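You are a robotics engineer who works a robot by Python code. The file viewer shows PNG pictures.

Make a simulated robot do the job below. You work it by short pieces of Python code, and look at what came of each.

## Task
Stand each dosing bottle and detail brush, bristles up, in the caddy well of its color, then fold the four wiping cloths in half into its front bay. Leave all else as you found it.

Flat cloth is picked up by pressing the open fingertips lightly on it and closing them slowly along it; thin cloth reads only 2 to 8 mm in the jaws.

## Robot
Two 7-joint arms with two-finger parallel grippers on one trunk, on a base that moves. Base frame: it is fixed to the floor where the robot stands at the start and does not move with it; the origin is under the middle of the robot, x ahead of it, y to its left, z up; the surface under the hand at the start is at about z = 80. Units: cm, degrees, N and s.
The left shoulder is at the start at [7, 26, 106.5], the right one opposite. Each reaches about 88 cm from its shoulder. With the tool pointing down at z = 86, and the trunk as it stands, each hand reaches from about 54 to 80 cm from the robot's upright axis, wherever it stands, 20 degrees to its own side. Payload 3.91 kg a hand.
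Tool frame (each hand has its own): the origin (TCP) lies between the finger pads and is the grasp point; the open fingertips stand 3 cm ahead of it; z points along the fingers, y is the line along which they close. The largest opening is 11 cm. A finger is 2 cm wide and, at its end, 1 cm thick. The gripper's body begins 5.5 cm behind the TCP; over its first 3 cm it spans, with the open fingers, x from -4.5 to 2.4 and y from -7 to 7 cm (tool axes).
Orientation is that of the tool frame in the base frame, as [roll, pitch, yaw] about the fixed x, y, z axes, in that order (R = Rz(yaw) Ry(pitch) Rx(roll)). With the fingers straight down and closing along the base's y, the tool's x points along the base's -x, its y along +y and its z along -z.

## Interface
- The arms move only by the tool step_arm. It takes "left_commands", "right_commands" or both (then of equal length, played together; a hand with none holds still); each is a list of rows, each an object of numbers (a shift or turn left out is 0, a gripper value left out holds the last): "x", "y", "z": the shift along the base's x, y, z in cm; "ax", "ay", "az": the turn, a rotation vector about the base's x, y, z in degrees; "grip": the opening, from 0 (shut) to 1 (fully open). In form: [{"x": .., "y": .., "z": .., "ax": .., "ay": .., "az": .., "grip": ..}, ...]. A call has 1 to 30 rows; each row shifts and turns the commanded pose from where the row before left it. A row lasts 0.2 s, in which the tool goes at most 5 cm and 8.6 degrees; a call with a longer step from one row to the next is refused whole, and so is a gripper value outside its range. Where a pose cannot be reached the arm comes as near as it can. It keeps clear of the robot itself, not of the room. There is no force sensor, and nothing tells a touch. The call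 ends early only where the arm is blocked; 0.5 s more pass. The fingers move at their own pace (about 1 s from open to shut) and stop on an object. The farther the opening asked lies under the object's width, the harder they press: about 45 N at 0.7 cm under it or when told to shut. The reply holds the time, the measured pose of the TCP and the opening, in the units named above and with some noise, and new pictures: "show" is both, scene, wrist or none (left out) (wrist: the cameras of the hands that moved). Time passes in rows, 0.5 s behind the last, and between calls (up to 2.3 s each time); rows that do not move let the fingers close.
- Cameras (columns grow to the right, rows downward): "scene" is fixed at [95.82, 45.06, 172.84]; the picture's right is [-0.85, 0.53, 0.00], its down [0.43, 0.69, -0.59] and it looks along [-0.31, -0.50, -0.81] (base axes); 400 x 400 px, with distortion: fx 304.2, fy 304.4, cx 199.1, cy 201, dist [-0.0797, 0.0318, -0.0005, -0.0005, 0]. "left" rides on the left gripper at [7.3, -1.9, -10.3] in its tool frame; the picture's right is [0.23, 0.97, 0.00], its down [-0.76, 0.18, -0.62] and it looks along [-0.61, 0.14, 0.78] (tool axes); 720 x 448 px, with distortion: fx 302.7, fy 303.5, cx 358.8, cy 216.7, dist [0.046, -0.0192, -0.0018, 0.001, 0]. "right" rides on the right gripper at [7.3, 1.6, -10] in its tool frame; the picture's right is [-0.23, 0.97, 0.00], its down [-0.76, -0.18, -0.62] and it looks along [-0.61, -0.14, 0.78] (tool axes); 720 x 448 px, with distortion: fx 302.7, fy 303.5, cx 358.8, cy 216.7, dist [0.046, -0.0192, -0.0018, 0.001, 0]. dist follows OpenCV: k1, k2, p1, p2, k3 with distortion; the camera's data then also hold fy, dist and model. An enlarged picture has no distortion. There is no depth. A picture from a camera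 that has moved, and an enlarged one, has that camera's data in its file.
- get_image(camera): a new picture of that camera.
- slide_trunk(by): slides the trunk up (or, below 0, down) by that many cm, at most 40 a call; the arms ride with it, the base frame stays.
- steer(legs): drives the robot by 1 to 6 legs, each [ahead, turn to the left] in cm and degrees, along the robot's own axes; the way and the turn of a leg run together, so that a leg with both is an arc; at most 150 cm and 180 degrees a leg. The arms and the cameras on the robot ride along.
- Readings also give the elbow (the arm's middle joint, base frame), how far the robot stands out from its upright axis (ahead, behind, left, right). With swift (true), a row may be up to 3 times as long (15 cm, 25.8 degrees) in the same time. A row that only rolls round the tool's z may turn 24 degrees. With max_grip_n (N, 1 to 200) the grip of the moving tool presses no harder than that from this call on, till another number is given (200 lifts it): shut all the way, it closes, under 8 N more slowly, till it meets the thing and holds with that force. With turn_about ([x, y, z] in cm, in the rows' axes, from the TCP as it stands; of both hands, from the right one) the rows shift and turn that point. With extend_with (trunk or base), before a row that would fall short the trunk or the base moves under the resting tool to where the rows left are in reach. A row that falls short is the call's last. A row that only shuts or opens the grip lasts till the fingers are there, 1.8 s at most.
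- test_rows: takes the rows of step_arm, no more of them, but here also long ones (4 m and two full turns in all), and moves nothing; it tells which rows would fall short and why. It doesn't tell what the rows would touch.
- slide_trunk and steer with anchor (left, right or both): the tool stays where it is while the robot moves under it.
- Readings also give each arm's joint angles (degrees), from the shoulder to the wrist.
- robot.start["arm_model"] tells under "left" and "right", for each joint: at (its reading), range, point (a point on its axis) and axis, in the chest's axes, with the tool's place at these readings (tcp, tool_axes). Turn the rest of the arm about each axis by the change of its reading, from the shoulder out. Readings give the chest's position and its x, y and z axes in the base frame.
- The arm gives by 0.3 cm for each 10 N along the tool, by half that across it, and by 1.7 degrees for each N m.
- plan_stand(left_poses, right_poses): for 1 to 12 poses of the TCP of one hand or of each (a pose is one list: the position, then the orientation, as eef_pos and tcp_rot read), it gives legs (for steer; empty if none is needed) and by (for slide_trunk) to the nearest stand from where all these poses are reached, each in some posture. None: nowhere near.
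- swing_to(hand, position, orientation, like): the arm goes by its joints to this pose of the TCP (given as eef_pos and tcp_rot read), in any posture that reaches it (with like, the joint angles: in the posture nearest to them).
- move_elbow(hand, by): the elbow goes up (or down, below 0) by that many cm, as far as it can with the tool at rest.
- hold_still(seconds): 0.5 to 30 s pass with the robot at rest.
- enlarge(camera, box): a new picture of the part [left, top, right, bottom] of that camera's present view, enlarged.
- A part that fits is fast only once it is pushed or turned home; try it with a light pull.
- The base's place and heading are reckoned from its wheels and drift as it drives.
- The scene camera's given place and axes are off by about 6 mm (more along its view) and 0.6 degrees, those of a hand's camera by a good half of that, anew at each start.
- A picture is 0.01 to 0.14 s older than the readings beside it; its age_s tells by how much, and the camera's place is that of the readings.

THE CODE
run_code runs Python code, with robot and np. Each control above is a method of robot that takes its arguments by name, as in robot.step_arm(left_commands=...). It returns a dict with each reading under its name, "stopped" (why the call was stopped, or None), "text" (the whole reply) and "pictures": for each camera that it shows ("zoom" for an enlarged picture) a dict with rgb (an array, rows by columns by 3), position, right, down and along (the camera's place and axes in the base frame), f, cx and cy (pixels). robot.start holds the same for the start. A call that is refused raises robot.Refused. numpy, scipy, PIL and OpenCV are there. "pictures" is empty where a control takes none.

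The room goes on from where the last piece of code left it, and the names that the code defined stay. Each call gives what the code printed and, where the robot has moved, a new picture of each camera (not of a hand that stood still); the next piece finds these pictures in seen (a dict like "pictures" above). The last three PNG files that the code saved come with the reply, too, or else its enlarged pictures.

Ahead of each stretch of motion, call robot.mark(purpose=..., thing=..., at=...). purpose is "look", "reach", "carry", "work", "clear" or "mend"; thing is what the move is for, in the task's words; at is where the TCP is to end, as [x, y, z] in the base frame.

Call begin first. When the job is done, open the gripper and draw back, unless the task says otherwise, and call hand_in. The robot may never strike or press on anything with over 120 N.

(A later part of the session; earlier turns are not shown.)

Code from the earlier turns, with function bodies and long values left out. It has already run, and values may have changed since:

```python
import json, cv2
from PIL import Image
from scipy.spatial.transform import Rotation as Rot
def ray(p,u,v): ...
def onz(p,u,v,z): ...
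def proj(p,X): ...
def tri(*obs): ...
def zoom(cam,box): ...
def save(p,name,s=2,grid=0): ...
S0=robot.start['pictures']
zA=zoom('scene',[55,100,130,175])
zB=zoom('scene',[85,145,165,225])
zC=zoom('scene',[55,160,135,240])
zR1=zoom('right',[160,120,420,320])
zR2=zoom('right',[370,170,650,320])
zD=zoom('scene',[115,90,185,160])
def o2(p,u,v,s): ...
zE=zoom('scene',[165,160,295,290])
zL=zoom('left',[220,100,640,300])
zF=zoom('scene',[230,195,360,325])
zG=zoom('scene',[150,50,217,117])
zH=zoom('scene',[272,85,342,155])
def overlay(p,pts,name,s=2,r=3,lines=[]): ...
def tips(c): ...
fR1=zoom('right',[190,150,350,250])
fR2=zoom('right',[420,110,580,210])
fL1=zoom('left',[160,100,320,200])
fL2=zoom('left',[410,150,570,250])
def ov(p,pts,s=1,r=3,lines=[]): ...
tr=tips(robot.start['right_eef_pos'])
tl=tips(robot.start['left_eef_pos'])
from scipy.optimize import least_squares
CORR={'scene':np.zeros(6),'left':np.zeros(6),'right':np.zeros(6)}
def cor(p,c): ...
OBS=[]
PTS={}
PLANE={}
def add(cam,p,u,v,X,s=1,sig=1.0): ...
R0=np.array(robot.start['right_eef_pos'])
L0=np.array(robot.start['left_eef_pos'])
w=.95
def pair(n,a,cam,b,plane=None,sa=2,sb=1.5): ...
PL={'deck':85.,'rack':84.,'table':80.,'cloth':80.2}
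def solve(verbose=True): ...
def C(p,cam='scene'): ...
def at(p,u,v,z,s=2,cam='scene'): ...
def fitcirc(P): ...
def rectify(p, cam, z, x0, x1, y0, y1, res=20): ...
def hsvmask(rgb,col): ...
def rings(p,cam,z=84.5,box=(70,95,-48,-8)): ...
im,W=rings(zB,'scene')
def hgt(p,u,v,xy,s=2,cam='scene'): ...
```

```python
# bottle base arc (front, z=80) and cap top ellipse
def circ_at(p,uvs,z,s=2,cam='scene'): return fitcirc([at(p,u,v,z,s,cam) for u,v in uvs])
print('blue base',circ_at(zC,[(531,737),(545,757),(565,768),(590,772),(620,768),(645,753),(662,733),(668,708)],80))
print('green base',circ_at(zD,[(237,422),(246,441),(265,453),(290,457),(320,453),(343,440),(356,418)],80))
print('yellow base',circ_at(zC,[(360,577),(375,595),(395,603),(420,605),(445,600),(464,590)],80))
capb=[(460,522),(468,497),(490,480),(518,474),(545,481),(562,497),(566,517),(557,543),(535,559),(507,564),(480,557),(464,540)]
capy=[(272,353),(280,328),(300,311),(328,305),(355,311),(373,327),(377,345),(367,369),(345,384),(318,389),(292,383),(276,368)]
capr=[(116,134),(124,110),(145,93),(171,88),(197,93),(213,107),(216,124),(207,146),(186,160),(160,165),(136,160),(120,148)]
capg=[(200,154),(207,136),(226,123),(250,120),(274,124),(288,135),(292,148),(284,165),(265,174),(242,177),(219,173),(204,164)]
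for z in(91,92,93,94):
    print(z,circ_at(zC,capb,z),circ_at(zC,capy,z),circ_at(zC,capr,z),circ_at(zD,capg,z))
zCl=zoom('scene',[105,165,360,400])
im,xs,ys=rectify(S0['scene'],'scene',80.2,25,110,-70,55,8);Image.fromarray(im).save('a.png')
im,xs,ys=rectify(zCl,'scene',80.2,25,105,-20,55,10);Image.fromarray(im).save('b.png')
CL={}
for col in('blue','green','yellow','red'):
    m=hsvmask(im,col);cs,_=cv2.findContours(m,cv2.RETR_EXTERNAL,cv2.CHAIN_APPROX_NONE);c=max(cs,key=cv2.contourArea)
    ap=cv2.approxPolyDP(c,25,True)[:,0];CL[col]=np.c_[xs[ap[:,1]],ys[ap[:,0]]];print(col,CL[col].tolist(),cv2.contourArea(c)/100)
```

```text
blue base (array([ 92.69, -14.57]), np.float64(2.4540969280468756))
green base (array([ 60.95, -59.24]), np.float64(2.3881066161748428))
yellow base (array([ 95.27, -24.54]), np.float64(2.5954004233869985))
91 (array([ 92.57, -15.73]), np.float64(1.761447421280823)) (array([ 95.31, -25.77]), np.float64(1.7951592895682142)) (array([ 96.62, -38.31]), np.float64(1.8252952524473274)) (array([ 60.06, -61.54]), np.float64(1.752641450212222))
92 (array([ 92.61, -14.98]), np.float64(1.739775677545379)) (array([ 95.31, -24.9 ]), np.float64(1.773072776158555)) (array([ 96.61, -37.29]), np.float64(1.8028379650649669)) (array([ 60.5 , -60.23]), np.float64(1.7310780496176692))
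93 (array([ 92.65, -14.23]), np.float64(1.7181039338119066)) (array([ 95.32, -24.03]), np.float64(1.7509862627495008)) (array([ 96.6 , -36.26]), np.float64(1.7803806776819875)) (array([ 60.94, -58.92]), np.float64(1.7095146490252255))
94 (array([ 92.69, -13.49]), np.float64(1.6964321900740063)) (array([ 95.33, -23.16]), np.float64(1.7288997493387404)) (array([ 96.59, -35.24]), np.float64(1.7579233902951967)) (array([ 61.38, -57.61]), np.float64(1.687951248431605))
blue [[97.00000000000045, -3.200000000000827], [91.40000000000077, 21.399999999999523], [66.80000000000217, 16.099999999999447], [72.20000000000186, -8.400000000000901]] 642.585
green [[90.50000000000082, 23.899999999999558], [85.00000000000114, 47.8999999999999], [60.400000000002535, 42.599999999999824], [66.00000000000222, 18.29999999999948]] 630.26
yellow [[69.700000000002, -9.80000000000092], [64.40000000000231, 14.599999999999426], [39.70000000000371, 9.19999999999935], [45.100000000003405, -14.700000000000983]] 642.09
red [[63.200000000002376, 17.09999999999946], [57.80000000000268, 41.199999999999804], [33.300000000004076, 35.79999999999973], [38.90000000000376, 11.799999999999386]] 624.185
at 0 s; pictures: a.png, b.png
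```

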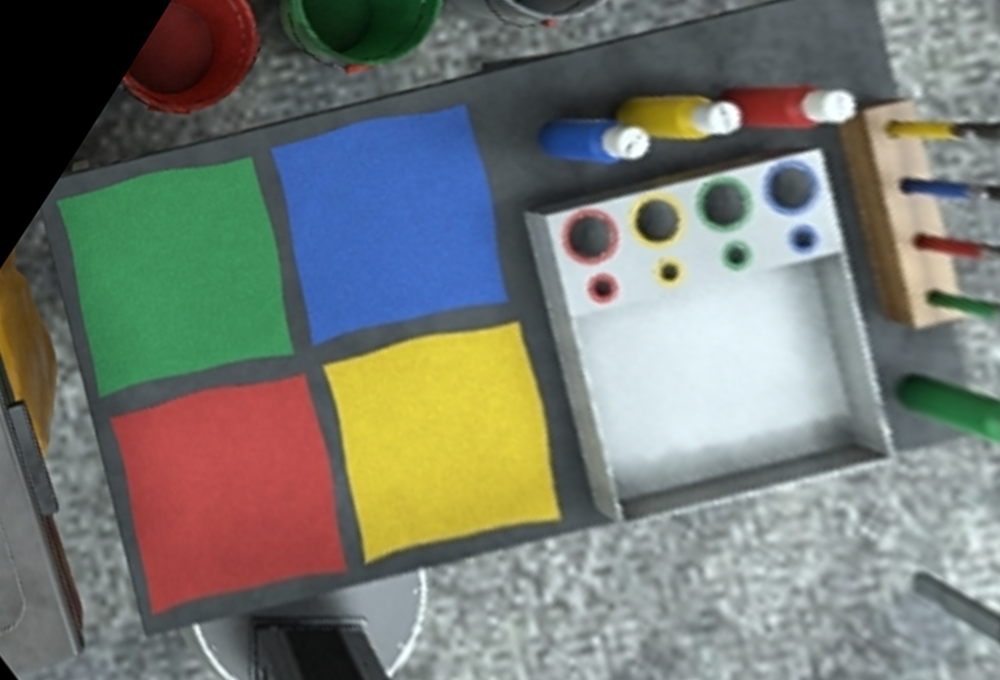

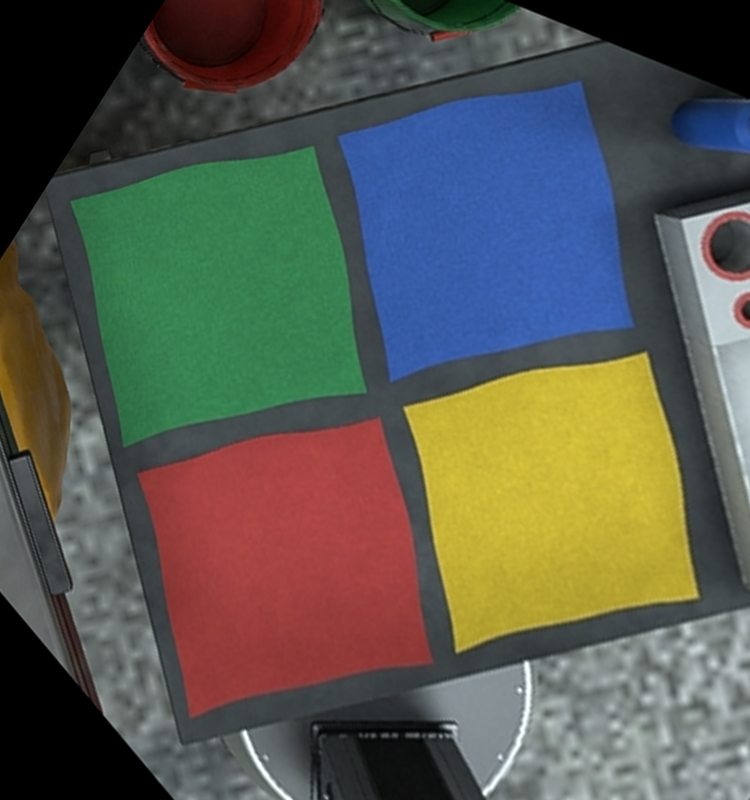

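```python
TH=np.degrees(np.arctan2(86.96-81.11,39.43-15.54));print('table angle',TH)
cu,su=np.cos(np.radians(TH)),np.sin(np.radians(TH))
U=np.array([cu,su,0]);V=np.array([-su,cu,0]);Z=np.array([0,0,1.])
def T(u,v,z=0): return u*U+v*V+z*Z
def uv(P): P=np.array(P,float); return np.array([P[0]*cu+P[1]*su,-P[0]*su+P[1]*cu]+([P[2]] if len(P)>2 else []))
for n,p,cam,a in [('legL1',S0['left'],'left',(167,45)),('legL2',S0['left'],'left',(441,43)),('legR',S0['right'],'right',(313,50)),('wheel',S0['left'],'left',(545,72))]:
    X=at(p,*a,0,1,cam);print(n,X,uv(X))
for k in CL: print(k,[uv(x).round(1).tolist() for x in CL[k]])
for k in W:
    if k[2]=='outer': print(k,uv(W[k]))
print([uv(x) for x in [(54.59,-51.76),(46.68,-19.41),(79.41,-45.63),(71.53,-13.39),(91.53,-42.84),(30.4,36.9)]])
a=zoom('scene',[230,0,400,170]);b=zoom('scene',[240,150,400,400]);save(a,'a.png');save(b,'b.png')
c=zoom('left',[0,0,720,448]);save(c,'c.png',1.5)
```

```text
table angle 13.759399828480278
legL1 [ 59.96 -59.7   -0.  ] [ 44.04 -72.25  -0.  ]
legL2 [36.79 32.47  0.  ] [43.45 22.79  0.  ]
legR [ 59.16 -59.95   0.  ] [ 43.2 -72.3   0. ]
wheel [36.95 73.18  0.  ] [53.3  62.29  0.  ]
blue [[93.5, -26.2], [93.9, -1.0], [68.7, -0.3], [68.1, -25.3]]
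green [[93.6, 1.7], [94.0, 26.3], [68.8, 27.0], [68.5, 2.1]]
yellow [[65.4, -26.1], [66.0, -1.1], [40.7, -0.5], [40.3, -25.0]]
red [[65.5, 1.6], [65.9, 26.3], [40.9, 26.9], [40.6, 2.2]]
('blue', 'small', 'outer') [ 68.79 -58.96]
('blue', 'big', 'outer') [ 75.08 -58.99]
('green', 'small', 'outer') [ 68.8  -50.76]
('green', 'big', 'outer') [ 75.09 -50.78]
('yellow', 'small', 'outer') [ 68.8  -42.56]
('yellow', 'big', 'outer') [ 75.09 -42.59]
('red', 'small', 'outer') [ 68.8  -34.37]
('red', 'big', 'outer') [ 75.09 -34.39]
[array([ 40.71, -63.26]), array([ 40.72, -29.96]), array([ 66.28, -63.21]), array([ 66.29, -30.02]), array([ 78.71, -63.38]), array([38.3 , 28.61])]
at 0 s; pictures: a.png, b.png, c.png
```

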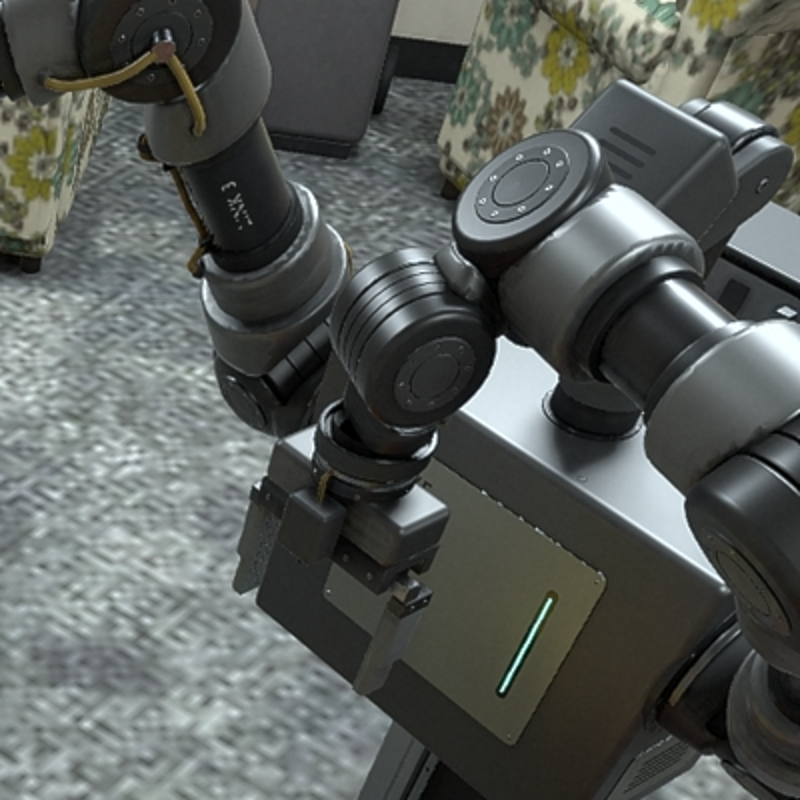

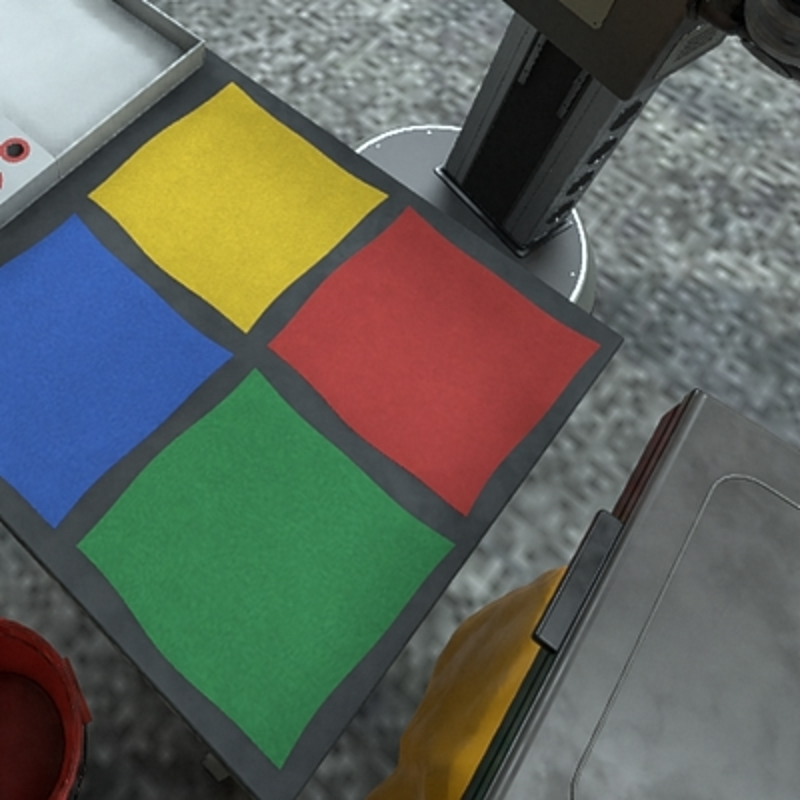

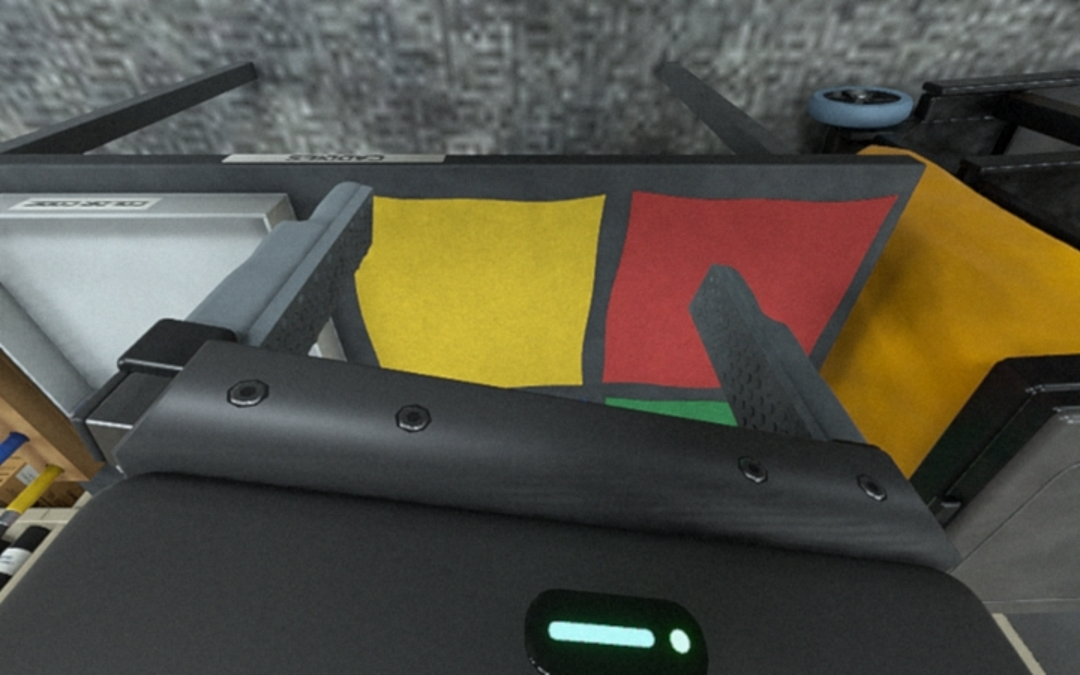

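```python
AM=robot.start['arm_model']
def rodr(a,t):
    K=np.array([[0,-a[2],a[1]],[a[2],0,-a[0]],[-a[1],a[0],0]]);return np.eye(3)+np.sin(t)*K+(1-np.cos(t))*K@K
MD={h:dict(at=np.array(AM[h]['at']),rg=np.array(AM[h]['range']),pt=np.array(AM[h]['point']),ax=np.array([np.array(a)/np.linalg.norm(a) for a in AM[h]['axis']]),tcp=np.array(AM[h]['tcp']),R=np.array(AM[h]['tool_axes']).T) for h in('left','right')}
def fk(h,q,jac=False):
    m=MD[h];R=np.eye(3);t=np.zeros(3);P=[];A=[]
    for i in range(7):
        P.append(R@m['pt'][i]+t);A.append(R@m['ax'][i])
        Ri=rodr(m['ax'][i],np.radians(q[i]-m['at'][i]));t=t+R@(m['pt'][i]-Ri@m['pt'][i]);R=R@Ri
    p=R@m['tcp']+t;Rt=R@m['R']
    if jac:
        P=np.array(P);A=np.array(A);return p,Rt,np.vstack([np.cross(A,p-P).T,A.T*20]),P
    return p,Rt
def ik(h,p,R,q0,it=60,marg=3):
    m=MD[h];q=np.array(q0,float);lo=m['rg'][:,0]+marg;hi=m['rg'][:,1]-marg
    for k in range(it):
        pp,RR,J,P=fk(h,q,True);e=np.r_[p-pp,20*Rot.from_matrix(R@RR.T).as_rotvec()]
        if np.linalg.norm(e)<0.05: break
        w=np.ones(7)
        for _ in range(3):
            Jw=J*w;dq=np.degrees(Jw.T@np.linalg.solve(Jw@Jw.T+4*np.eye(6),e))
            bad=((q<=lo+1e-6)&(dq<0))|((q>=hi-1e-6)&(dq>0))
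            if not bad.any(): break
            w[bad]=0
        dq*=min(1,20/max(np.abs(dq).max(),1e-9));q=np.clip(q+dq,lo,hi)
    return q,np.linalg.norm(e),P
# tool orientation: cam direction azimuth az (tool x, deg, world), lean of fingers toward azimuth la by tilt
def ori(az,tilt=0,la=None):
    la=az if la is None else la
    x=np.array([np.cos(np.radians(az)),np.sin(np.radians(az)),0]);z=np.array([0,0,-1.]);R=np.stack([x,np.cross(z,x),z],1)
    ax=np.array([np.sin(np.radians(la)),-np.cos(np.radians(la)),0])
    return rodr(ax,np.radians(tilt))@R
print(ori(0,45))
def tochest(stand,p,R):
    u,v,hd,zc=stand;Rb=rodr(Z,np.radians(TH+hd));return Rb.T@(np.array(p)-T(u,v,zc)),Rb.T@R
SEED={'right':[[150,0,145,99,28,52,0],[90,40,60,80,0,40,0],[60,30,0,80,0,-40,0],[110,60,100,70,0,60,0],[80,10,90,70,-60,60,0]]}
SEED['left']=[[a,b,-c,d,-e,f,-g] for a,b,c,d,e,f,g in SEED['right']]
def reach(h,stand,p,R):
    pc,Rc=tochest(stand,p,R);best=None
    for s in SEED[h]:
        q,e,P=ik(h,pc,Rc,s)
        if best is None or e<best[1]: best=(q,e,P)
        if e<0.1: break
    return best
import time;t0=time.time()
for zc in(106.5,115,125):
    print('chest',zc)
    for x in(25,30,35,40,50,60,65,70,75):
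        print(x,' '.join('%4.1f'%reach('right',(0,0,0,zc),T(x,y,83),ori(TH-90))[1] for y in(-50,-40,-30,-20,-10,0,10,20,30)))
print(time.time()-t0)
# chest front estimate
for z in (106.5,): 
    for uvp in [(257,602),(300,435),(728,590)]:
        o,d=ray(C(a if False else zoom('scene',[230,0,400,170])),uvp[0]/2,uvp[1]/2)
        print([ (o+d*(x-o[0])/d[0]).round(1).tolist() for x in (12,15,18)])
```

```text
[[ 0.71  0.    0.71]
 [ 0.   -1.    0.  ]
 [ 0.71  0.   -0.71]]
chest 106.5
25  0.0  4.6  7.8  7.4  3.7 12.5 12.8 10.9 14.3
30  0.0  1.7  4.3  4.0  0.9 12.2 12.4 10.6 14.2
35  0.0  0.0  0.8  0.5  0.0 13.0 11.5 10.2 14.3
40  0.0  0.0  0.0  0.0  0.0 12.5 10.6  9.9 14.7
50  0.0  0.0  0.0  0.0  0.0 10.2  8.1  9.9 16.3
60  0.0  0.0  0.0  0.0  0.0  5.7  6.2 11.8 14.9
65  0.0  0.0  0.0  0.0  1.4  2.0  6.8 13.7 15.9
70  2.2  0.3  0.0  0.0  0.0  0.0  7.9 11.6 17.2
75  2.8  0.4  3.1  3.2  0.7  3.4  9.0 16.3 23.7
chest 115
25  0.0  2.5  5.5  5.7  2.3  0.0  8.4  6.6 11.4
30  0.0  0.0  2.3  2.5  0.0  0.0  8.0  6.3 11.9
35  0.0  0.0  0.0  0.0  0.0  0.0  7.3  6.2 12.4
40  0.0  0.0  0.0  0.0  0.0  0.0  6.3  6.4 13.2
50  0.0  0.0  0.0  0.0  0.0  6.0  3.7  8.1 13.2
60  0.0  0.0  0.0  0.0  0.0  1.4  4.7  8.0 13.7
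65  0.0  0.0  0.0  0.0  0.0  0.0  5.2 10.9 14.9
70  0.0  0.5  0.0  0.0  0.7  0.4  6.9 15.3 19.7
75  3.4  1.2  0.2  0.3  1.6  4.0  9.1 16.0 18.6
chest 125
25  0.0  0.0  0.4  0.5  0.0  0.0  3.6  1.8  9.0
30  0.0  0.0  0.0  0.0  0.0  0.0  2.8  2.6  9.5
35  0.0  0.0  0.0  0.0  0.0  0.0  1.9  3.6 10.3
40  0.0  0.0  0.0  0.0  0.0  0.0  0.7  4.9 11.2
50  0.0  0.0  0.0  0.0  0.0  0.0  1.2  7.5 11.9
60  0.0  0.0  0.0  0.0  0.0  0.0  4.4  9.8 14.6
65  0.0  0.0  0.0  0.0  0.1  0.0  5.5 13.0 16.3
70  1.8  0.0  0.0  0.0  0.0  2.7  8.2 14.3 23.5
75  5.5  3.4  2.4  2.5  3.7  5.9 10.8 17.3 24.8
11.812868595123291
[[12.0, -18.1, 87.4], [15.0, -15.9, 90.5], [18.0, -13.6, 93.5]]
[[12.0, -18.9, 104.6], [15.0, -16.7, 107.1], [18.0, -14.4, 109.5]]
[[12.0, 17.1, 114.2], [15.0, 18.1, 116.2], [18.0, 19.1, 118.3]]
at 0 s; pictures: 024_zoom.png, 025_zoom.png, 026_zoom.png
```

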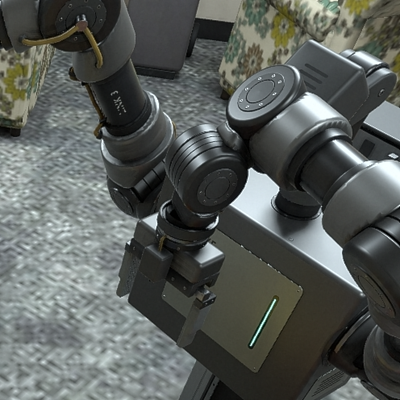

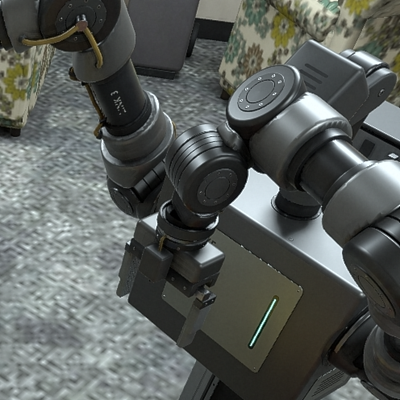

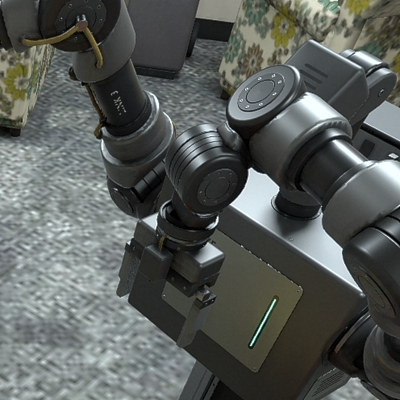

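```python
ST=dict(robot.start)
def Rof(rpy): return Rot.from_euler('xyz',rpy,degrees=True).as_matrix()
def pose(h): return np.array(ST[h+'_eef_pos'],float),Rof(ST[h+'_tcp_rot'])
def row(p0,R0,p1,R1,g=None):
    d=np.array(p1)-p0;a=Rot.from_matrix(R1@R0.T).as_rotvec(degrees=True)
    r=dict(x=float(d[0]),y=float(d[1]),z=float(d[2]),ax=float(a[0]),ay=float(a[1]),az=float(a[2]))
    if g is not None: r['grip']=float(g)
    return r
def emu(stand,p,R):
    pc,Rc=tochest(stand,p,R);M=np.array(ST['chest axes']).T
    return np.array(ST['chest position'])+M@pc,M@Rc
def test(h,wps,stand=None,pre=[]):
    p,R=pose(h);rows=[]
    for w in pre: rows.append(row(p,R,*w));p,R=w
    for w in wps:
        w=emu(stand,*w) if stand else w
        rows.append(row(p,R,*w));p,R=w
    return robot.test_rows(**{h+'_commands':rows})
BOT={'blue':uv([92.63,-14.55]),'yellow':uv([95.31,-24.4]),'red':uv([96.6,-36.7]),'green':uv([60.8,-59.4])}
BR={'yellow':uv([93.9,-52.74]),'blue':uv([87.08,-54.39]),'red':uv([80.3,-55.97]),'green':uv([73.5,-57.69])}
BIG={c:uv(W[(c,'big','outer')]) for c in BOT};SM={c:uv(W[(c,'small','outer')]) for c in BOT}
print(BOT,BR)
p,R=pose('right')
pre=[(p,ori(90)),(p,ori(TH))]
for stand in [(19,-25,0,106.5),(19,-25,-15,106.5),(19,-25,0,118)]:
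    w=[]
    for c in('red','blue','yellow','green'):
        w+=[(T(*BOT[c],100),ori(TH)),(T(*BOT[c],90),ori(TH)),(T(*BIG[c],100),ori(TH)),(T(*BIG[c],90),ori(TH))]
    r=test('right',w,stand,pre);print(stand,r['text'])
print(r.keys())
```

```text
{'blue': array([ 86.51, -36.16]), 'yellow': array([ 86.77, -46.37]), 'red': array([ 85.1 , -58.62]), 'green': array([ 44.93, -72.16])} {'yellow': array([ 78.66, -73.56]), 'blue': array([ 71.64, -73.54]), 'red': array([ 64.68, -73.46]), 'green': array([ 57.67, -73.52])}
(19, -25, 0, 106.5) right hand would fall short: row 1, 2, 3, 4, 5, 6, 7, 8, 9, 10, 11, 12, 13, 14, 15, 16, 17, 18 (row 1: joint 3, 7 at its end (1 is at the shoulder); short by 0.1 cm and 89.0 degrees; another posture of the arm reaches the last pose; with extend_with the robot looks for a place from which the rows are in reach)
(19, -25, -15, 106.5) right hand would fall short: row 1, 2, 3, 4, 5, 6, 7, 8, 9, 10, 11, 12, 13, 14, 15, 16, 17, 18 (row 1: joint 3, 7 at its end (1 is at the shoulder); short by 0.1 cm and 89.0 degrees; another posture of the arm reaches the last pose; with extend_with the robot looks for a place from which the rows are in reach)
(19, -25, 0, 118) right hand would fall short: row 1, 2, 3, 4, 5, 6, 7, 8, 9, 10, 11, 12, 13, 14, 15, 16, 17, 18 (row 1: joint 3, 7 at its end (1 is at the shoulder); short by 0.1 cm and 89.0 degrees; another posture of the arm reaches the last pose; with extend_with the robot looks for a place from which the rows are in reach)
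dict_keys(['stopped', 'text', 'right hand would fall short', 'pictures'])
at 0 s; pictures: scene
```

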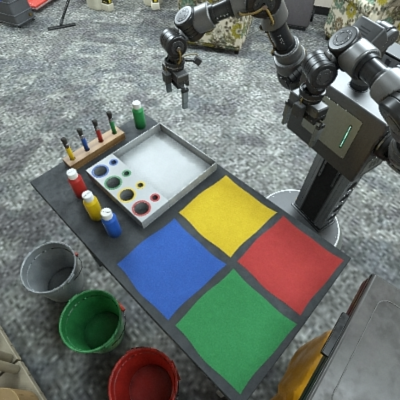

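```python
pre=[(p,ori(-90)),(p,ori(0))]
def short(r): return r['text'][:330]
for stand in [(19,-25,0,106.5),(19,-25,-15,106.5),(19,-25,0,118),(19,-25,-15,118)]:
    w=[]
    for c in('red','blue','yellow','green'):
        w+=[(T(*BOT[c],100),ori(TH)),(T(*BOT[c],90),ori(TH)),(T(*BIG[c],100),ori(TH)),(T(*BIG[c],90),ori(TH))]
    r=test('right',w,stand,pre);print(stand,short(r))
    w=[]
    for c in('green','red','blue','yellow'):
        w+=[(T(*BR[c],98),ori(TH,40)),(T(*BR[c],89),ori(TH,40)),(T(*SM[c],98),ori(TH,40)),(T(*SM[c],89),ori(TH,40))]
    r=test('right',w,stand,pre);print('  brushes',short(r))
```

```text
(19, -25, 0, 106.5) right hand would fall short: row 5, 6, 7, 8, 9, 11, 13, 14, 15, 16, 17, 18 (row 5: the arm would meet the robot's body; short by 16.4 cm and 0.0 degrees; another posture of the arm reaches the last pose; with extend_with the robot looks for a place from which the rows are in reach)
  brushes right hand would fall short: row 5, 6, 7, 9, 10, 11, 17, 18 (row 5: joint 3, 4 at its end (1 is at the shoulder); short by 20.0 cm and 1.0 degrees; another posture of the arm reaches the last pose; with extend_with the robot looks for a place from which the rows are in reach)
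(19, -25, -15, 106.5) right hand would fall short: row 3, 4, 5, 6, 7, 8, 9, 10, 11, 12, 13, 14, 15, 16, 17, 18 (row 3: joint 3, 5 at its end (1 is at the shoulder); short by 9.5 cm and 4.0 degrees; another posture of the arm reaches the last pose; with extend_with the robot looks for a place from which the rows are in reach)
  brushes right hand would fall short: row 5, 6, 7, 9, 10, 11, 13, 14, 15, 17, 18 (row 5: the arm would meet the robot's body; short by 17.9 cm and 0.0 degrees; another posture of the arm reaches the last pose; with extend_with the robot looks for a place from which the rows are in reach)
(19, -25, 0, 118) right hand would fall short: row 5, 6, 7, 13, 14, 15, 16, 17, 18 (row 5: the arm would meet the robot's body; short by 15.2 cm and 0.0 degrees; another posture of the arm reaches the last pose; with extend_with the robot looks for a place from which the rows are in reach)
  brushes right hand would fall short: row 5, 6, 9, 10, 11, 17, 18 (row 5: the arm would meet the robot's body; short by 3.9 cm and 0.0 degrees; another posture of the arm reaches the last pose; with extend_with the robot looks for a place from which the rows are in reach)
(19, -25, -15, 118) right hand would fall short: row 3, 4, 5, 6, 7, 8, 9, 10, 11, 12, 13, 14, 15, 16, 17, 18 (row 3: joint 3 at its end (1 is at the shoulder); short by 5.1 cm and 2.0 degrees; another posture of the arm reaches the last pose; with extend_with the robot looks for a place from which the rows are in reach)
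  brushes right hand would fall short: row 5, 6, 7, 9, 10, 11, 13, 14, 15, 17, 18 (row 5: the arm would meet the robot's body; short by 13.5 cm and 0.0 degrees; another posture of the arm reaches the last pose; with extend_with the robot looks for a place from which the rows are in reach)
at 0 s; pictures: scene
```

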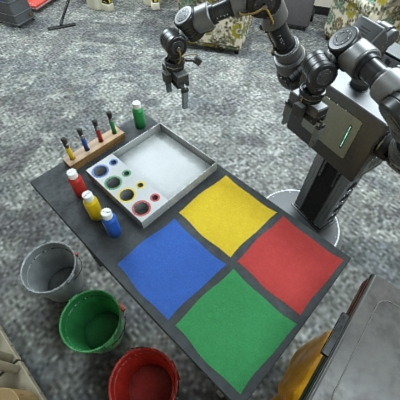

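```python
def rodrB(a,t):
    K=np.array([[0,-a[2],a[1]],[a[2],0,-a[0]],[-a[1],a[0],0]]);return np.eye(3)+np.sin(t)[:,None,None]*K+(1-np.cos(t))[:,None,None]*(K@K)
def fkB(h,Q):
    m=MD[h];n=len(Q);R=np.tile(np.eye(3),(n,1,1));t=np.zeros((n,3));P=[];A=[]
    for i in range(7):
        P.append(R@m['pt'][i]+t);A.append(R@m['ax'][i])
        Ri=rodrB(m['ax'][i],np.radians(Q[:,i]-m['at'][i]));t=t+np.einsum('nij,nj->ni',R,m['pt'][i]-Ri@m['pt'][i]);R=R@Ri
    p=R@m['tcp']+t;P=np.stack(P,1);A=np.stack(A,1)
    J=np.concatenate([np.cross(A,p[:,None]-P),A*20],2).transpose(0,2,1)
    return p,R@m['R'],J,P
rng=np.random.default_rng(0)
def ikB(h,p,R,Q=None,n=60,it=50):
    m=MD[h];lo,hi=m['rg'].T
    if Q is None: Q=lo+(hi-lo)*(0.1+0.8*rng.random((n,7)))
    Q=Q.copy()
    for k in range(it):
        pp,RR,J,P=fkB(h,Q);e=np.c_[p-pp,20*Rot.from_matrix(R@RR.transpose(0,2,1)).as_rotvec()]
        w=np.ones_like(Q)
        for _ in range(2):
            Jw=J*w[:,None,:];dq=np.degrees(np.einsum('nij,ni->nj',Jw,np.linalg.solve(Jw@Jw.transpose(0,2,1)+2*np.eye(6),e[...,None])[...,0]))
            w[((Q<=lo+1e-6)&(dq<0))|((Q>=hi-1e-6)&(dq>0))]=0
        dq*=np.minimum(1,25/np.maximum(np.abs(dq).max(1),1e-9))[:,None];Q=np.clip(Q+dq,lo,hi)
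    pp,RR,J,P=fkB(h,Q);e=np.linalg.norm(np.c_[p-pp,20*Rot.from_matrix(R@RR.transpose(0,2,1)).as_rotvec()],axis=1)
    mg=np.minimum(Q-lo,hi-Q).min(1)
    return Q,e,mg,P
def best(h,stand,p,R,n=60):
    Q,e,mg,P=ikB(h,*tochest(stand,p,R),n=n);s=np.where(e<0.1,mg,-e);i=s.argmax();return s[i],Q[i],P[i,3]
for stand in [(19,-25,0,106.5),(19,-25,0,120),(19,-25,0,132)]:
    print(stand)
    for n,pp,RR in [('redB',T(*BOT['red'],91),ori(TH,10)),('blueB',T(*BOT['blue'],91),ori(TH,10)),('redW',T(*BIG['red'],91),ori(TH,10)),('redWup',T(*BIG['red'],101),ori(TH,10)),('greenB',T(*BOT['green'],91),ori(TH,10)),('greenBup',T(*BOT['green'],101),ori(TH,10)),('gBr',T(*BR['green'],89),ori(TH,40)),('gBrup',T(*BR['green'],97),ori(TH,40)),('yBr',T(*BR['yellow'],89),ori(TH,40)),('redS',T(*SM['red'],97),ori(TH,40)),('blueS',T(*SM['blue'],97),ori(TH,40))]:
        s,q,el=best('right',stand,pp,RR);print('  ',n,round(s,1),q.round(0),el.round(0))
```

```text
(19, -25, 0, 106.5)
   redB 16.8 [ 116.   28. -126.   72.  -67.   22.  -47.] [ 39. -42.  14.]
   blueB 16.4 [ 113.    2. -122.   60.  -68.   27.  -30.] [ 43. -25.  13.]
   redW 24.9 [ 122.    8. -122.   97.  -59.   19.   -2.] [ 40. -29.  19.]
   redWup 12.3 [ 128.    9. -113.   90.  -72.   28.  -10.] [ 37. -29.  23.]
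   greenB -1.0 [170.  24. 131. 144.   1.   7. -53.] [ 15. -43.  33.]
   greenBup 2.4 [159.  -3. 103. 142.  36.  29. -56.] [ 21. -27.  35.]
   gBr 3.7 [  0. 127. -38. 140.  -5. -22. -59.] [  9. -57.  22.]
   gBrup 4.3 [  5. 143. -38. 140.  -2.  -9. -51.] [  7. -50.  29.]
   yBr 26.7 [101.  70. -98. 104. -57. -17. -61.] [ 22. -61.   3.]
   redS 14.1 [ 145.   -0. -131.  130.  -48.  -13.   30.] [ 31. -23.  30.]
   blueS 7.5 [-26. 139.  24. 137. -40. -19. -14.] [ 23. -50.  25.]
(19, -25, 0, 120)
   redB 15.7 [ 104.   28. -131.   73.  -53.   14.  -42.] [ 41. -42.   6.]
   blueB 17.3 [  96.    4. -115.   57.  -67.   10.  -34.] [ 45. -26.   3.]
   redW 24.4 [ 105.    8. -123.   95.  -58.    3.   -4.] [ 44. -29.   8.]
   redWup 24.5 [ 118.    9. -121.   97.  -59.   14.   -2.] [ 41. -29.  16.]
   greenB 0.6 [-31. 133. -38. 143.  -1. -22. -57.] [ 22. -55.  20.]
   greenBup -1.2 [165.  30. 133. 144.   0.   0. -54.] [ 17. -47.  30.]
   gBr 11.6 [-26. 108. -31. 132.   9. -34. -79.] [ 14. -62.   8.]
   gBrup 5.7 [-10. 121. -38. 138.   2. -29. -67.] [ 12. -59.  17.]
   yBr 45.4 [ 74.  69. -90.  99. -38. -24. -72.] [ 23. -60.  -4.]
   redS 12.4 [ 114.   -0. -125.  128.  -72.  -33.   38.] [ 42. -23.  14.]
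   blueS 9.0 [-51. 138.  22. 135. -30. -41. -22.] [ 31. -51.  16.]
(19, -25, 0, 132)
   redB 24.5 [  87.   27. -122.   61.  -50.    7.  -50.] [ 42. -41.  -4.]
   blueB 22.6 [  83.   -0. -117.   43.  -59.    6.  -40.] [ 44. -23.  -6.]
   redW 21.8 [  85.    9. -114.   83.  -62.  -12.  -16.] [ 45. -29.  -5.]
   redWup 16.2 [  97.   11. -112.   92.  -68.   -4.   -9.] [ 45. -30.   3.]
   greenB 12.6 [-36.  77.   7. 131. -64. -32. -63.] [  5. -63.  -8.]
   greenBup 2.1 [-36. 131. -36. 142.  -0. -25. -58.] [ 23. -56.  18.]
   gBr 26.9 [ -28.   46.   17.  117.  -42.  -37. -113.] [ -2. -54. -24.]
   gBrup 16.1 [-33.  62.  22. 128. -48. -36. -90.] [  0. -60. -16.]
   yBr 57.8 [ 52.  62. -81.  86. -22. -24. -85.] [ 23. -58. -12.]
   redS 17.7 [  25.   16.  -50.  120.  -11.  -97. -118.] [ 24. -34. -33.]
   blueS 19.7 [  8.   6.  -3. 124.  60. -94. 125.] [ 15. -30. -37.]
at 0 s; pictures: none, as the robot has not moved
```

```python
NAT={h:np.array([[a,b,c,d,e,f,0] for a,b,c,d,e,f in [(110,20,-120,80,-60,20),(70,60,-85,100,-30,-20),(20,50,-40,120,-20,-50),(90,10,-100,100,-70,0),(60,20,-70,90,-40,-40),(130,10,-130,110,-50,10),(90,70,-100,110,-40,0),(0,90,-30,130,-10,-30),(40,30,-60,110,-20,-70),(100,40,-110,60,-50,30)]],float) for h in('left','right')}
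def bestN(h,stand,p,R):
    Q0=np.vstack([NAT[h],NAT[h]+rng.normal(0,15,NAT[h].shape)])
    Q,e,mg,P=ikB(h,*tochest(stand,p,R),Q=np.clip(Q0,*MD[h]['rg'].T),it=30)
    s=np.where(e<0.15,np.minimum(mg,Q[:,3]-25),-e);s[(Q[:,2]>10)|(Q[:,0]<-10)]=-99;i=s.argmax();return s[i],Q[i],P[i,3]
print(bestN('left',(0,0,0,120),T(50,20,83),ori(TH+90)),bestN('right',(0,0,0,120),T(50,-20,83),ori(TH-90)))
for zc in(112,120,128,136):
    print('chest',zc,' y=-50..20')
    for x in(30,35,40,45,50,55,60,65,70):
        print(x,' '.join('%5.0f'%min(bestN('right',(0,0,0,zc),T(x,y,z),ori(TH-90))[0] for z in(83,102)) for y in(-50,-40,-30,-20,-10,0,10,20)))
```

```text
(np.float64(24.57706895596955), array([  95.24,   23.63, -122.36,  101.78,  -59.42,   -1.17,   76.43]), array([42.7 , 38.79,  1.62])) (np.float64(24.455749482351095), array([  95.33,   23.61, -122.54,  101.84,  -59.27,   -1.14,   76.49]), array([ 42.7 , -38.77,   1.67]))
chest 112  y=-50..20
30     2     0    -3    -2     3    14     3    -4
35     9     6     2     3    11    17     6    -3
40    -0     9    13    13    20    18     7    -3
45     3     6    15    17    22    19     7    -3
50     4     9    15    20    20    19     5    -4
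55     3     8    13    18    17    17    -0    -6
60     0     5    11    16    15    10    -2    -7
65    -1     4     6    12    12    -0    -4   -10
70    -4    -3    -1    -1    -2    -3    -6   -11
chest 120  y=-50..20
30    10    -2    -4    -3     0    13     3    -4
35    -1     5     0     1     8    17     5    -3
40     3     8    10    11    18    16     7    -3
45     7    10    13    18    24    19     7    -3
50     4     8    13    22    22    18     5    -5
55     6    12    13    20    23    15    -0    -6
60     9     8    12    19    19    11    -2    -9
65     0     7     9    15    16    -0    -4   -11
70    -4    -1     1     2    -1    -1    -6   -12
chest 128  y=-50..20
30    -1    -1    -3    -2     2    15     3    -4
35     1     7     1     2    10    16     6    -3
40     8    14    11    12    19    17     7    -3
45     8    16    17    22    25    18     6    -5
50    11    12    18    18    21    18     2    -5
55    15    16    19    22    24    15     0    -6
60    13    15    16    18    22     6    -3   -11
65    -1    10    12    13     4    -2    -5   -12
70    -3    -0    -1    -2    -1    -4    -8   -13
chest 136  y=-50..20
30    11     4    -1     0     7    13     2    -4
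35    15    13     7     8    15    17     5    -3
40    17    18    17    18    24    17     7    -3
45    19    19    18    19    21    19     5    -5
50    20    19    21    16    22    17     2    -6
55    21    20    22    18    21    12    -1    -9
60     0    17    18    19    14     4    -5   -10
65    -4    -1    11    -0    -2    -3    -8   -13
70    -7    -3    -2    -3    -4    -7   -11   -15
at 0 s; pictures: none, as the robot has not moved
```

```python
zcol=zoom('scene',[265,140,355,250]);save(zcol,'a.png')
zcart=zoom('left',[520,30,720,400]);save(zcart,'b.png',1.5)
print(tri(o2(C(b),697,390,2),o2(C(c if isinstance(c,dict) else zoom('left',[0,0,720,448]),'left'),1000,360,1.5)))
```

```text
(array([39.95, 44.07, 93.62]), [1.45, 1.45])
at 0 s; pictures: a.png, b.png
```

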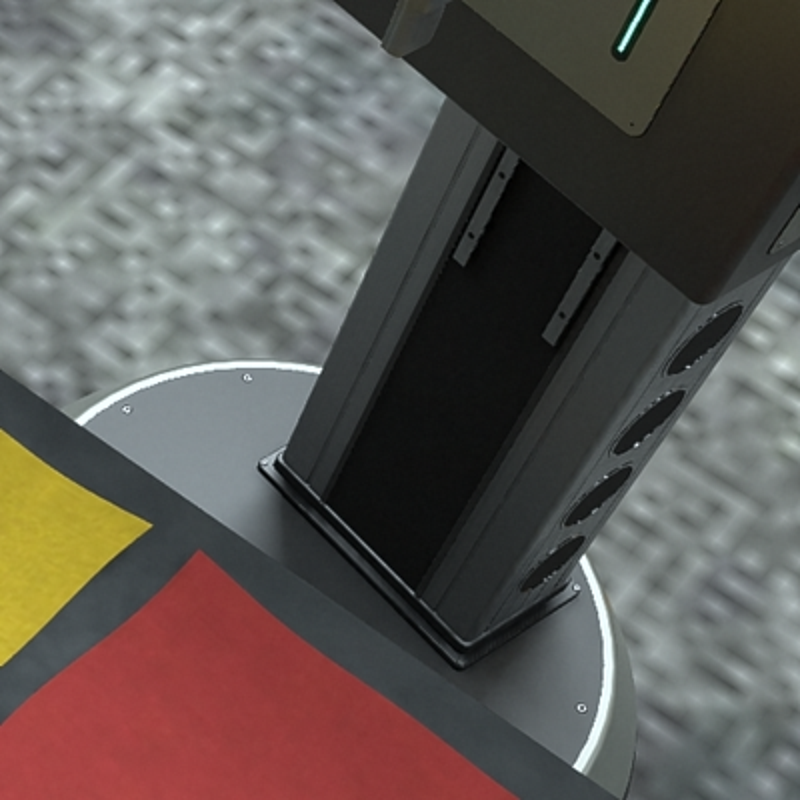

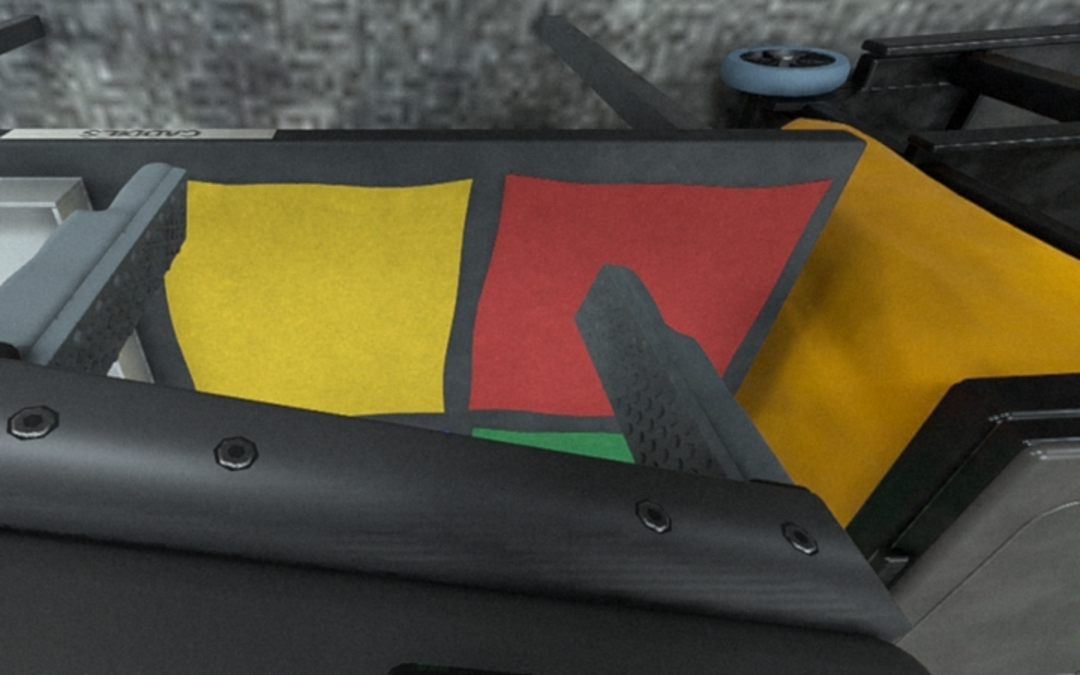

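```python
for z in(15,20,25,30,35,40):
    print(z,at(zcol,278,455,z),at(zcol,466,650,z),at(zcol,572,580,z), circ_at(zcol,[(80,420),(150,380),(240,363),(310,368),(588,560),(607,640),(600,720),(580,765)],z))
print('cart lid',tri(o2(C(b),697,390,2),o2(C(zcart,'left'),1030,443,1.5)), 'frame',tri(o2(C(b),697,390,2),o2(C(zcart,'left'),1000,415,1.5)))
print('clip',tri(o2(C(b),606,510,2),o2(C(zcart,'left'),895,555,1.5)))
```

```text
15 [-14.31 -15.38  15.  ] [-13.88   7.85  15.  ] [-26.53   7.75  15.  ] (array([-6.35, -3.25]), np.float64(24.835347841184458))
20 [-10.81 -13.46  20.  ] [-10.4    9.03  20.  ] [-22.64   8.94  20.  ] (array([-3.1 , -1.71]), np.float64(24.045813878066273))
25 [ -7.31 -11.54  25.  ] [-6.91 10.21 25.  ] [-18.75  10.12  25.  ] (array([ 0.15, -0.18]), np.float64(23.256279914948077))
30 [-3.81 -9.62 30.  ] [-3.42 11.39 30.  ] [-14.86  11.31  30.  ] (array([3.4 , 1.36]), np.float64(22.466745951829886))
35 [-0.31 -7.7  35.  ] [ 0.07 12.57 35.  ] [-10.97  12.49  35.  ] (array([6.65, 2.89]), np.float64(21.677211988711708))
40 [ 3.2  -5.77 40.  ] [ 3.56 13.76 40.  ] [-7.08 13.68 40.  ] (array([9.89, 4.43]), np.float64(20.887678025593512))
cart lid (array([41.42, 44.88, 97.62]), [0.04, 0.04]) frame (array([40.73, 44.58, 95.9 ]), [0.58, 0.58])
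clip (array([55.01, 47.61, 97.06]), [0.06, 0.06])
at 0 s; pictures: none, as the robot has not moved
```

```python
bx=T(*BOT['blue'])
print('cap bottom',hgt(zC,538,599,bx[:2]+[0.2,1.72]),'shoulder',hgt(zC,556,642,bx[:2]+[0.2,2.4]),'top',hgt(zC,513,519,bx[:2]))
def objposes(tb=20,tr=40):
    L=[]
    for c in('green','red','yellow','blue'):
        az=-30 if c=='green' else -15
        L+=[('B'+c,T(*BOT[c],93),ori(TH+az,tb)),('W'+c,T(*BIG[c],93),ori(TH-5,tb)),('Wu'+c,T(*BIG[c],107),ori(TH-5,tb))]
    for c in('green','yellow'): L+=[('r'+c,T(*BR[c],89),ori(TH-30,tr))]
    for c in('red','blue'): L+=[('s'+c,T(*SM[c],89),ori(TH,tr)),('su'+c,T(*SM[c],98),ori(TH,tr))]
    return L
print([n for n,_,_ in objposes()])
for stand in[(21,-10,-10,120),(21,-10,-25,120),(21,-10,-25,128),(21,-10,-35,124),(23,-10,-25,124)]:
    print(stand,[int(bestN('right',stand,p_,R_)[0]) for n,p_,R_ in objposes()])
CC={'yellow':(53.1,-13.2),'red':(53.2,14.3),'blue':(81.1,-13.2),'green':(81.2,14.3),'bayfar':(62,-46.6),'baynear':(47,-46.6)}
for pos,zc in[((21,-10),124),((22,-8),124)]:
    print(pos,zc)
    for k,(u,v) in CC.items():
        out=[]
        hs={'yellow':(-20,-10,0),'red':(20,30,40),'blue':(-10,0),'green':(10,15,20,25)}.get(k,(-55,-45,-35))
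        for hd in hs:
            s=(*pos,hd,zc);out.append((hd,int(min(bestN('right',s,T(u,v-9,z),ori(TH-90))[0] for z in(83,100))),int(min(bestN('left',s,T(u,v+9,z),ori(TH-90))[0] for z in(83,100)))))
        print('  ',k,out)
```

```text
cap bottom [ 93.07 -12.84  90.38] shoulder [ 93.15 -12.17  88.7 ] top [ 92.64 -14.55  92.57]
['Bgreen', 'Wgreen', 'Wugreen', 'Bred', 'Wred', 'Wured', 'Byellow', 'Wyellow', 'Wuyellow', 'Bblue', 'Wblue', 'Wublue', 'rgreen', 'ryellow', 'sred', 'sured', 'sblue', 'sublue']
(21, -10, -10, 120) [18, 26, 21, 27, 25, 22, 23, 23, 23, 24, 23, 16, 29, 42, 18, 11, 31, 26]
(21, -10, -25, 120) [22, 29, 24, 4, 22, 22, 10, 25, 25, 4, 27, 18, 39, 31, 29, 27, 44, 39]
(21, -10, -25, 128) [29, 31, 24, 0, 23, 22, 0, 28, 27, 0, 33, 28, 47, 21, 38, 29, 52, 44]
(21, -10, -35, 124) [26, 24, 23, -2, 11, 11, -2, 19, 18, -5, 25, 22, 46, 1, 29, 25, 48, 41]
(23, -10, -25, 124) [22, 30, 24, 11, 23, 24, 16, 29, 26, 10, 31, 25, 40, 34, 32, 24, 44, 37]
(21, -10) 124
   yellow [(-20, 15, -3), (-10, 10, 0), (0, 1, 8)]
   red [(20, 13, 14), (30, 17, 24), (40, 8, 21)]
   blue [(-10, 9, 17), (0, 21, 19)]
   green [(10, 0, 17), (15, 8, 15), (20, 17, 7), (25, 20, -2)]
   bayfar [(-55, 0, 22), (-45, 13, 24), (-35, 17, 20)]
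   baynear [(-55, 23, 18), (-45, 18, 16), (-35, 14, 8)]
(22, -8) 124
   yellow [(-20, 16, -2), (-10, 6, 1), (0, 0, 9)]
   red [(20, 14, 12), (30, 13, 21), (40, 4, 18)]
   blue [(-10, 15, 22), (0, 19, 16)]
   green [(10, 5, 19), (15, 12, 15), (20, 18, 10), (25, 20, 3)]
   bayfar [(-55, 0, 21), (-45, 15, 23), (-35, 20, 17)]
   baynear [(-55, 23, 21), (-45, 17, 14), (-35, 14, 5)]
at 0 s; pictures: none, as the robot has not moved
```

```python
def upd(r):
    for k,v in r.items():
        if k not in('pictures','text'): ST[k]=v
    if r.get('stopped'): print('STOPPED',r['stopped'])
    return r
def status(hs=('left','right')):
    for h in hs: print(h,uv(ST[h+'_eef_pos']),ST[h+'_tcp_rot'],'w',ST[h+'_width'],ST[h+'_joint angles'],'elb',uv(ST[h+'_elbow']))
    print('t',ST['clock'],'base',ST['robot x, y, heading'],'chest',ST['chest position'])
def rpy(R): return Rot.from_matrix(R).as_euler('xyz',degrees=True).tolist()
stand=(21,-10,-12,123.5)
tp,tR=T(76,-55,118),ori(TH-10,20)
s,q,el=bestN('right',stand,tp,tR);print(s,q,el)
robot.mark(purpose='reach',thing='red dosing bottle',at=T(*BOT['red'],93).tolist())
upd(robot.slide_trunk(by=17));status()
p1,R1=emu(stand,tp,tR);print(p1,rpy(R1))
try:
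    r=upd(robot.swing_to(hand='right',position=p1.tolist(),orientation=rpy(R1),like=q.tolist()));print(r['text'])
except robot.Refused as e: print('refused',e)
```

```text
19.33223411540709 [ 131.23   33.2  -127.32   88.16  -64.67   18.85  -38.53] [ 33.05 -44.67  20.35]
left [ 31.17  -6.16 127.76] [180.0, 0.0, -179.9] w 11.0 [137.0, 5.5, -78.4, 112.7, -82.1, 48.7, -154.1] elb [ 37.8   18.13 151.7 ]
right [ 39.36 -52.56 121.03] [-180.0, -0.1, -180.0] w 11.0 [149.7, -0.5, 145.0, 99.0, 28.8, 52.1, 172.5] elb [ 20.97 -33.34 154.9 ]
t 2.7 base [-0.11, 0.22, 0.4] chest [0.06, -0.03, 123.49]
[ 63.21 -32.61 117.95] [-179.98675126411297, -19.97176899109594, 1.995471732578313]
refused it found no way there; nothing moved
at 3 s; pictures: scene, right, left
```

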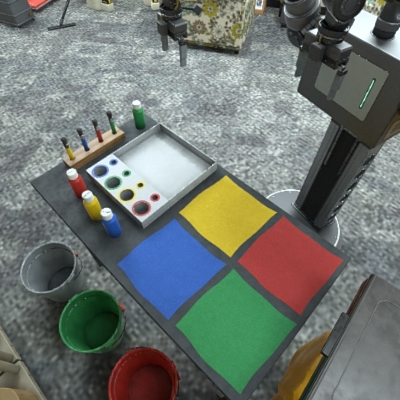

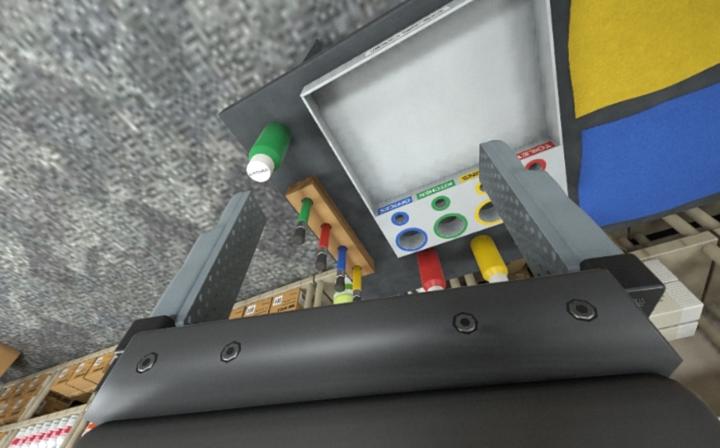

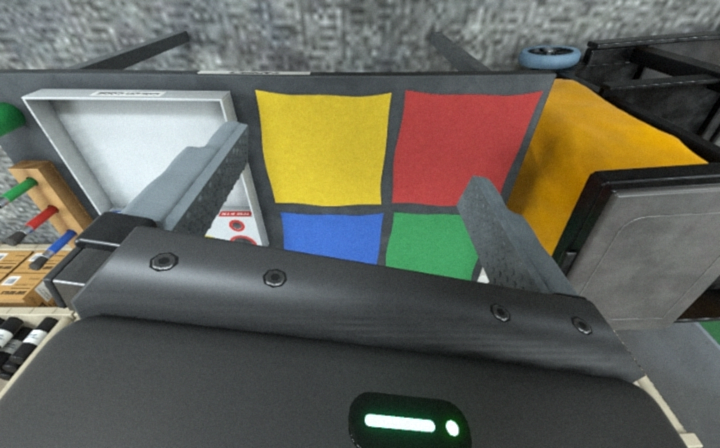

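```python
zR3=zoom('right',[210,70,440,310]); zR4=zoom('right',[370,130,600,280]); zL3=zoom('left',[200,70,560,280])
save(zR3,'a.png',1.5);save(zR4,'b.png',1.5);save(zL3,'c.png',1.5)
q0=np.array(ST['right_joint angles'])
def devi(q0,Q1,n=25):
    out=[];P=np.stack([fkB('right',q0+(Q1-q0)*t)[0] for t in np.linspace(0,1,n)],1)
    a=P[:,:1];b=P[:,-1:];d=b-a;t=np.clip(((P-a)*d).sum(2)/np.maximum((d*d).sum(2),1e-6),0,1)
    return np.linalg.norm(P-a-t[...,None]*d,axis=2).max(1),np.minimum(a[:,0,2],b[:,0,2])-P[:,:,2].min(1),P[:,-1]
lo,hi=MD['right']['rg'].T
Q1=lo+(hi-lo)*rng.random((60000,7));Q1[:,2]=rng.uniform(-120,-20,len(Q1));Q1[:,0]=rng.uniform(10,150,len(Q1));Q1[:,1]=rng.uniform(0,80,len(Q1));Q1[:,6]=rng.uniform(-100,100,len(Q1))
p1,R1,_,_=fkB('right',Q1);ok=(R1[:,2,2]<-0.5)&(p1[:,2]>-22)&(p1[:,0]>35);Q1=Q1[ok];print(len(Q1))
dv,sk,pe=devi(q0,Q1);sc=np.maximum(dv/20,sk/5)
for i in np.argsort(sc)[:12]: print(Q1[i].round(0),dv[i].round(1),sk[i].round(1),pe[i].round(0),fkB('right',Q1[i:i+1])[1][0][:,2])
```

```text
2403
[ 97.  49. -21.  34.  82. -74. -13.] 15.0 0.0 [ 43. -87.   9.] [ 0.05 -0.78 -0.62]
[ 141.   31.  -30.   10.   82. -109.   65.] 18.8 0.0 [ 48. -66.  33.] [ 0.77 -0.22 -0.6 ]
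[125.  46. -30.  18.  77. -86. -14.] 19.6 0.0 [ 41. -84.  18.] [ 0.32 -0.6  -0.73]
[ 83.  57. -25.  39.  78. -95.  39.] 20.1 0.6 [ 41. -88.  -1.] [ 0.02 -0.65 -0.76]
[140.  37. -34.   3.  82. -75.  -4.] 21.0 0.0 [ 38. -81.  25.] [ 0.25 -0.65 -0.72]
[142.  48. -31.  21.  46. -95.  72.] 21.5 0.0 [ 37. -84.  31.] [ 0.59 -0.52 -0.61]
[ 127.   50.  -55.   32.   82. -110.  -76.] 21.6 0.0 [ 41. -80.  25.] [ 0.38 -0.66 -0.65]
[ 149.   17.  -53.    3.   68. -110. -100.] 21.7 0.0 [ 44. -57.  43.] [ 0.59 -0.51 -0.63]
[132.  19. -36.   9.  67. -85. -21.] 22.1 0.0 [ 55. -63.  35.] [ 0.47 -0.67 -0.57]
[114.  47. -39.  28.  54. -79. -90.] 23.1 0.0 [ 46. -86.  22.] [ 0.14 -0.84 -0.52]
[  88.   59.  -28.   34.   67. -100.   22.] 23.6 0.2 [ 40. -89.   0.] [ 0.02 -0.56 -0.83]
[ 104.   68.  -42.   64.   65. -107.   54.] 23.6 0.2 [ 37. -85.  21.] [ 0.28 -0.81 -0.52]
at 3 s; pictures: a.png, b.png, c.png
```

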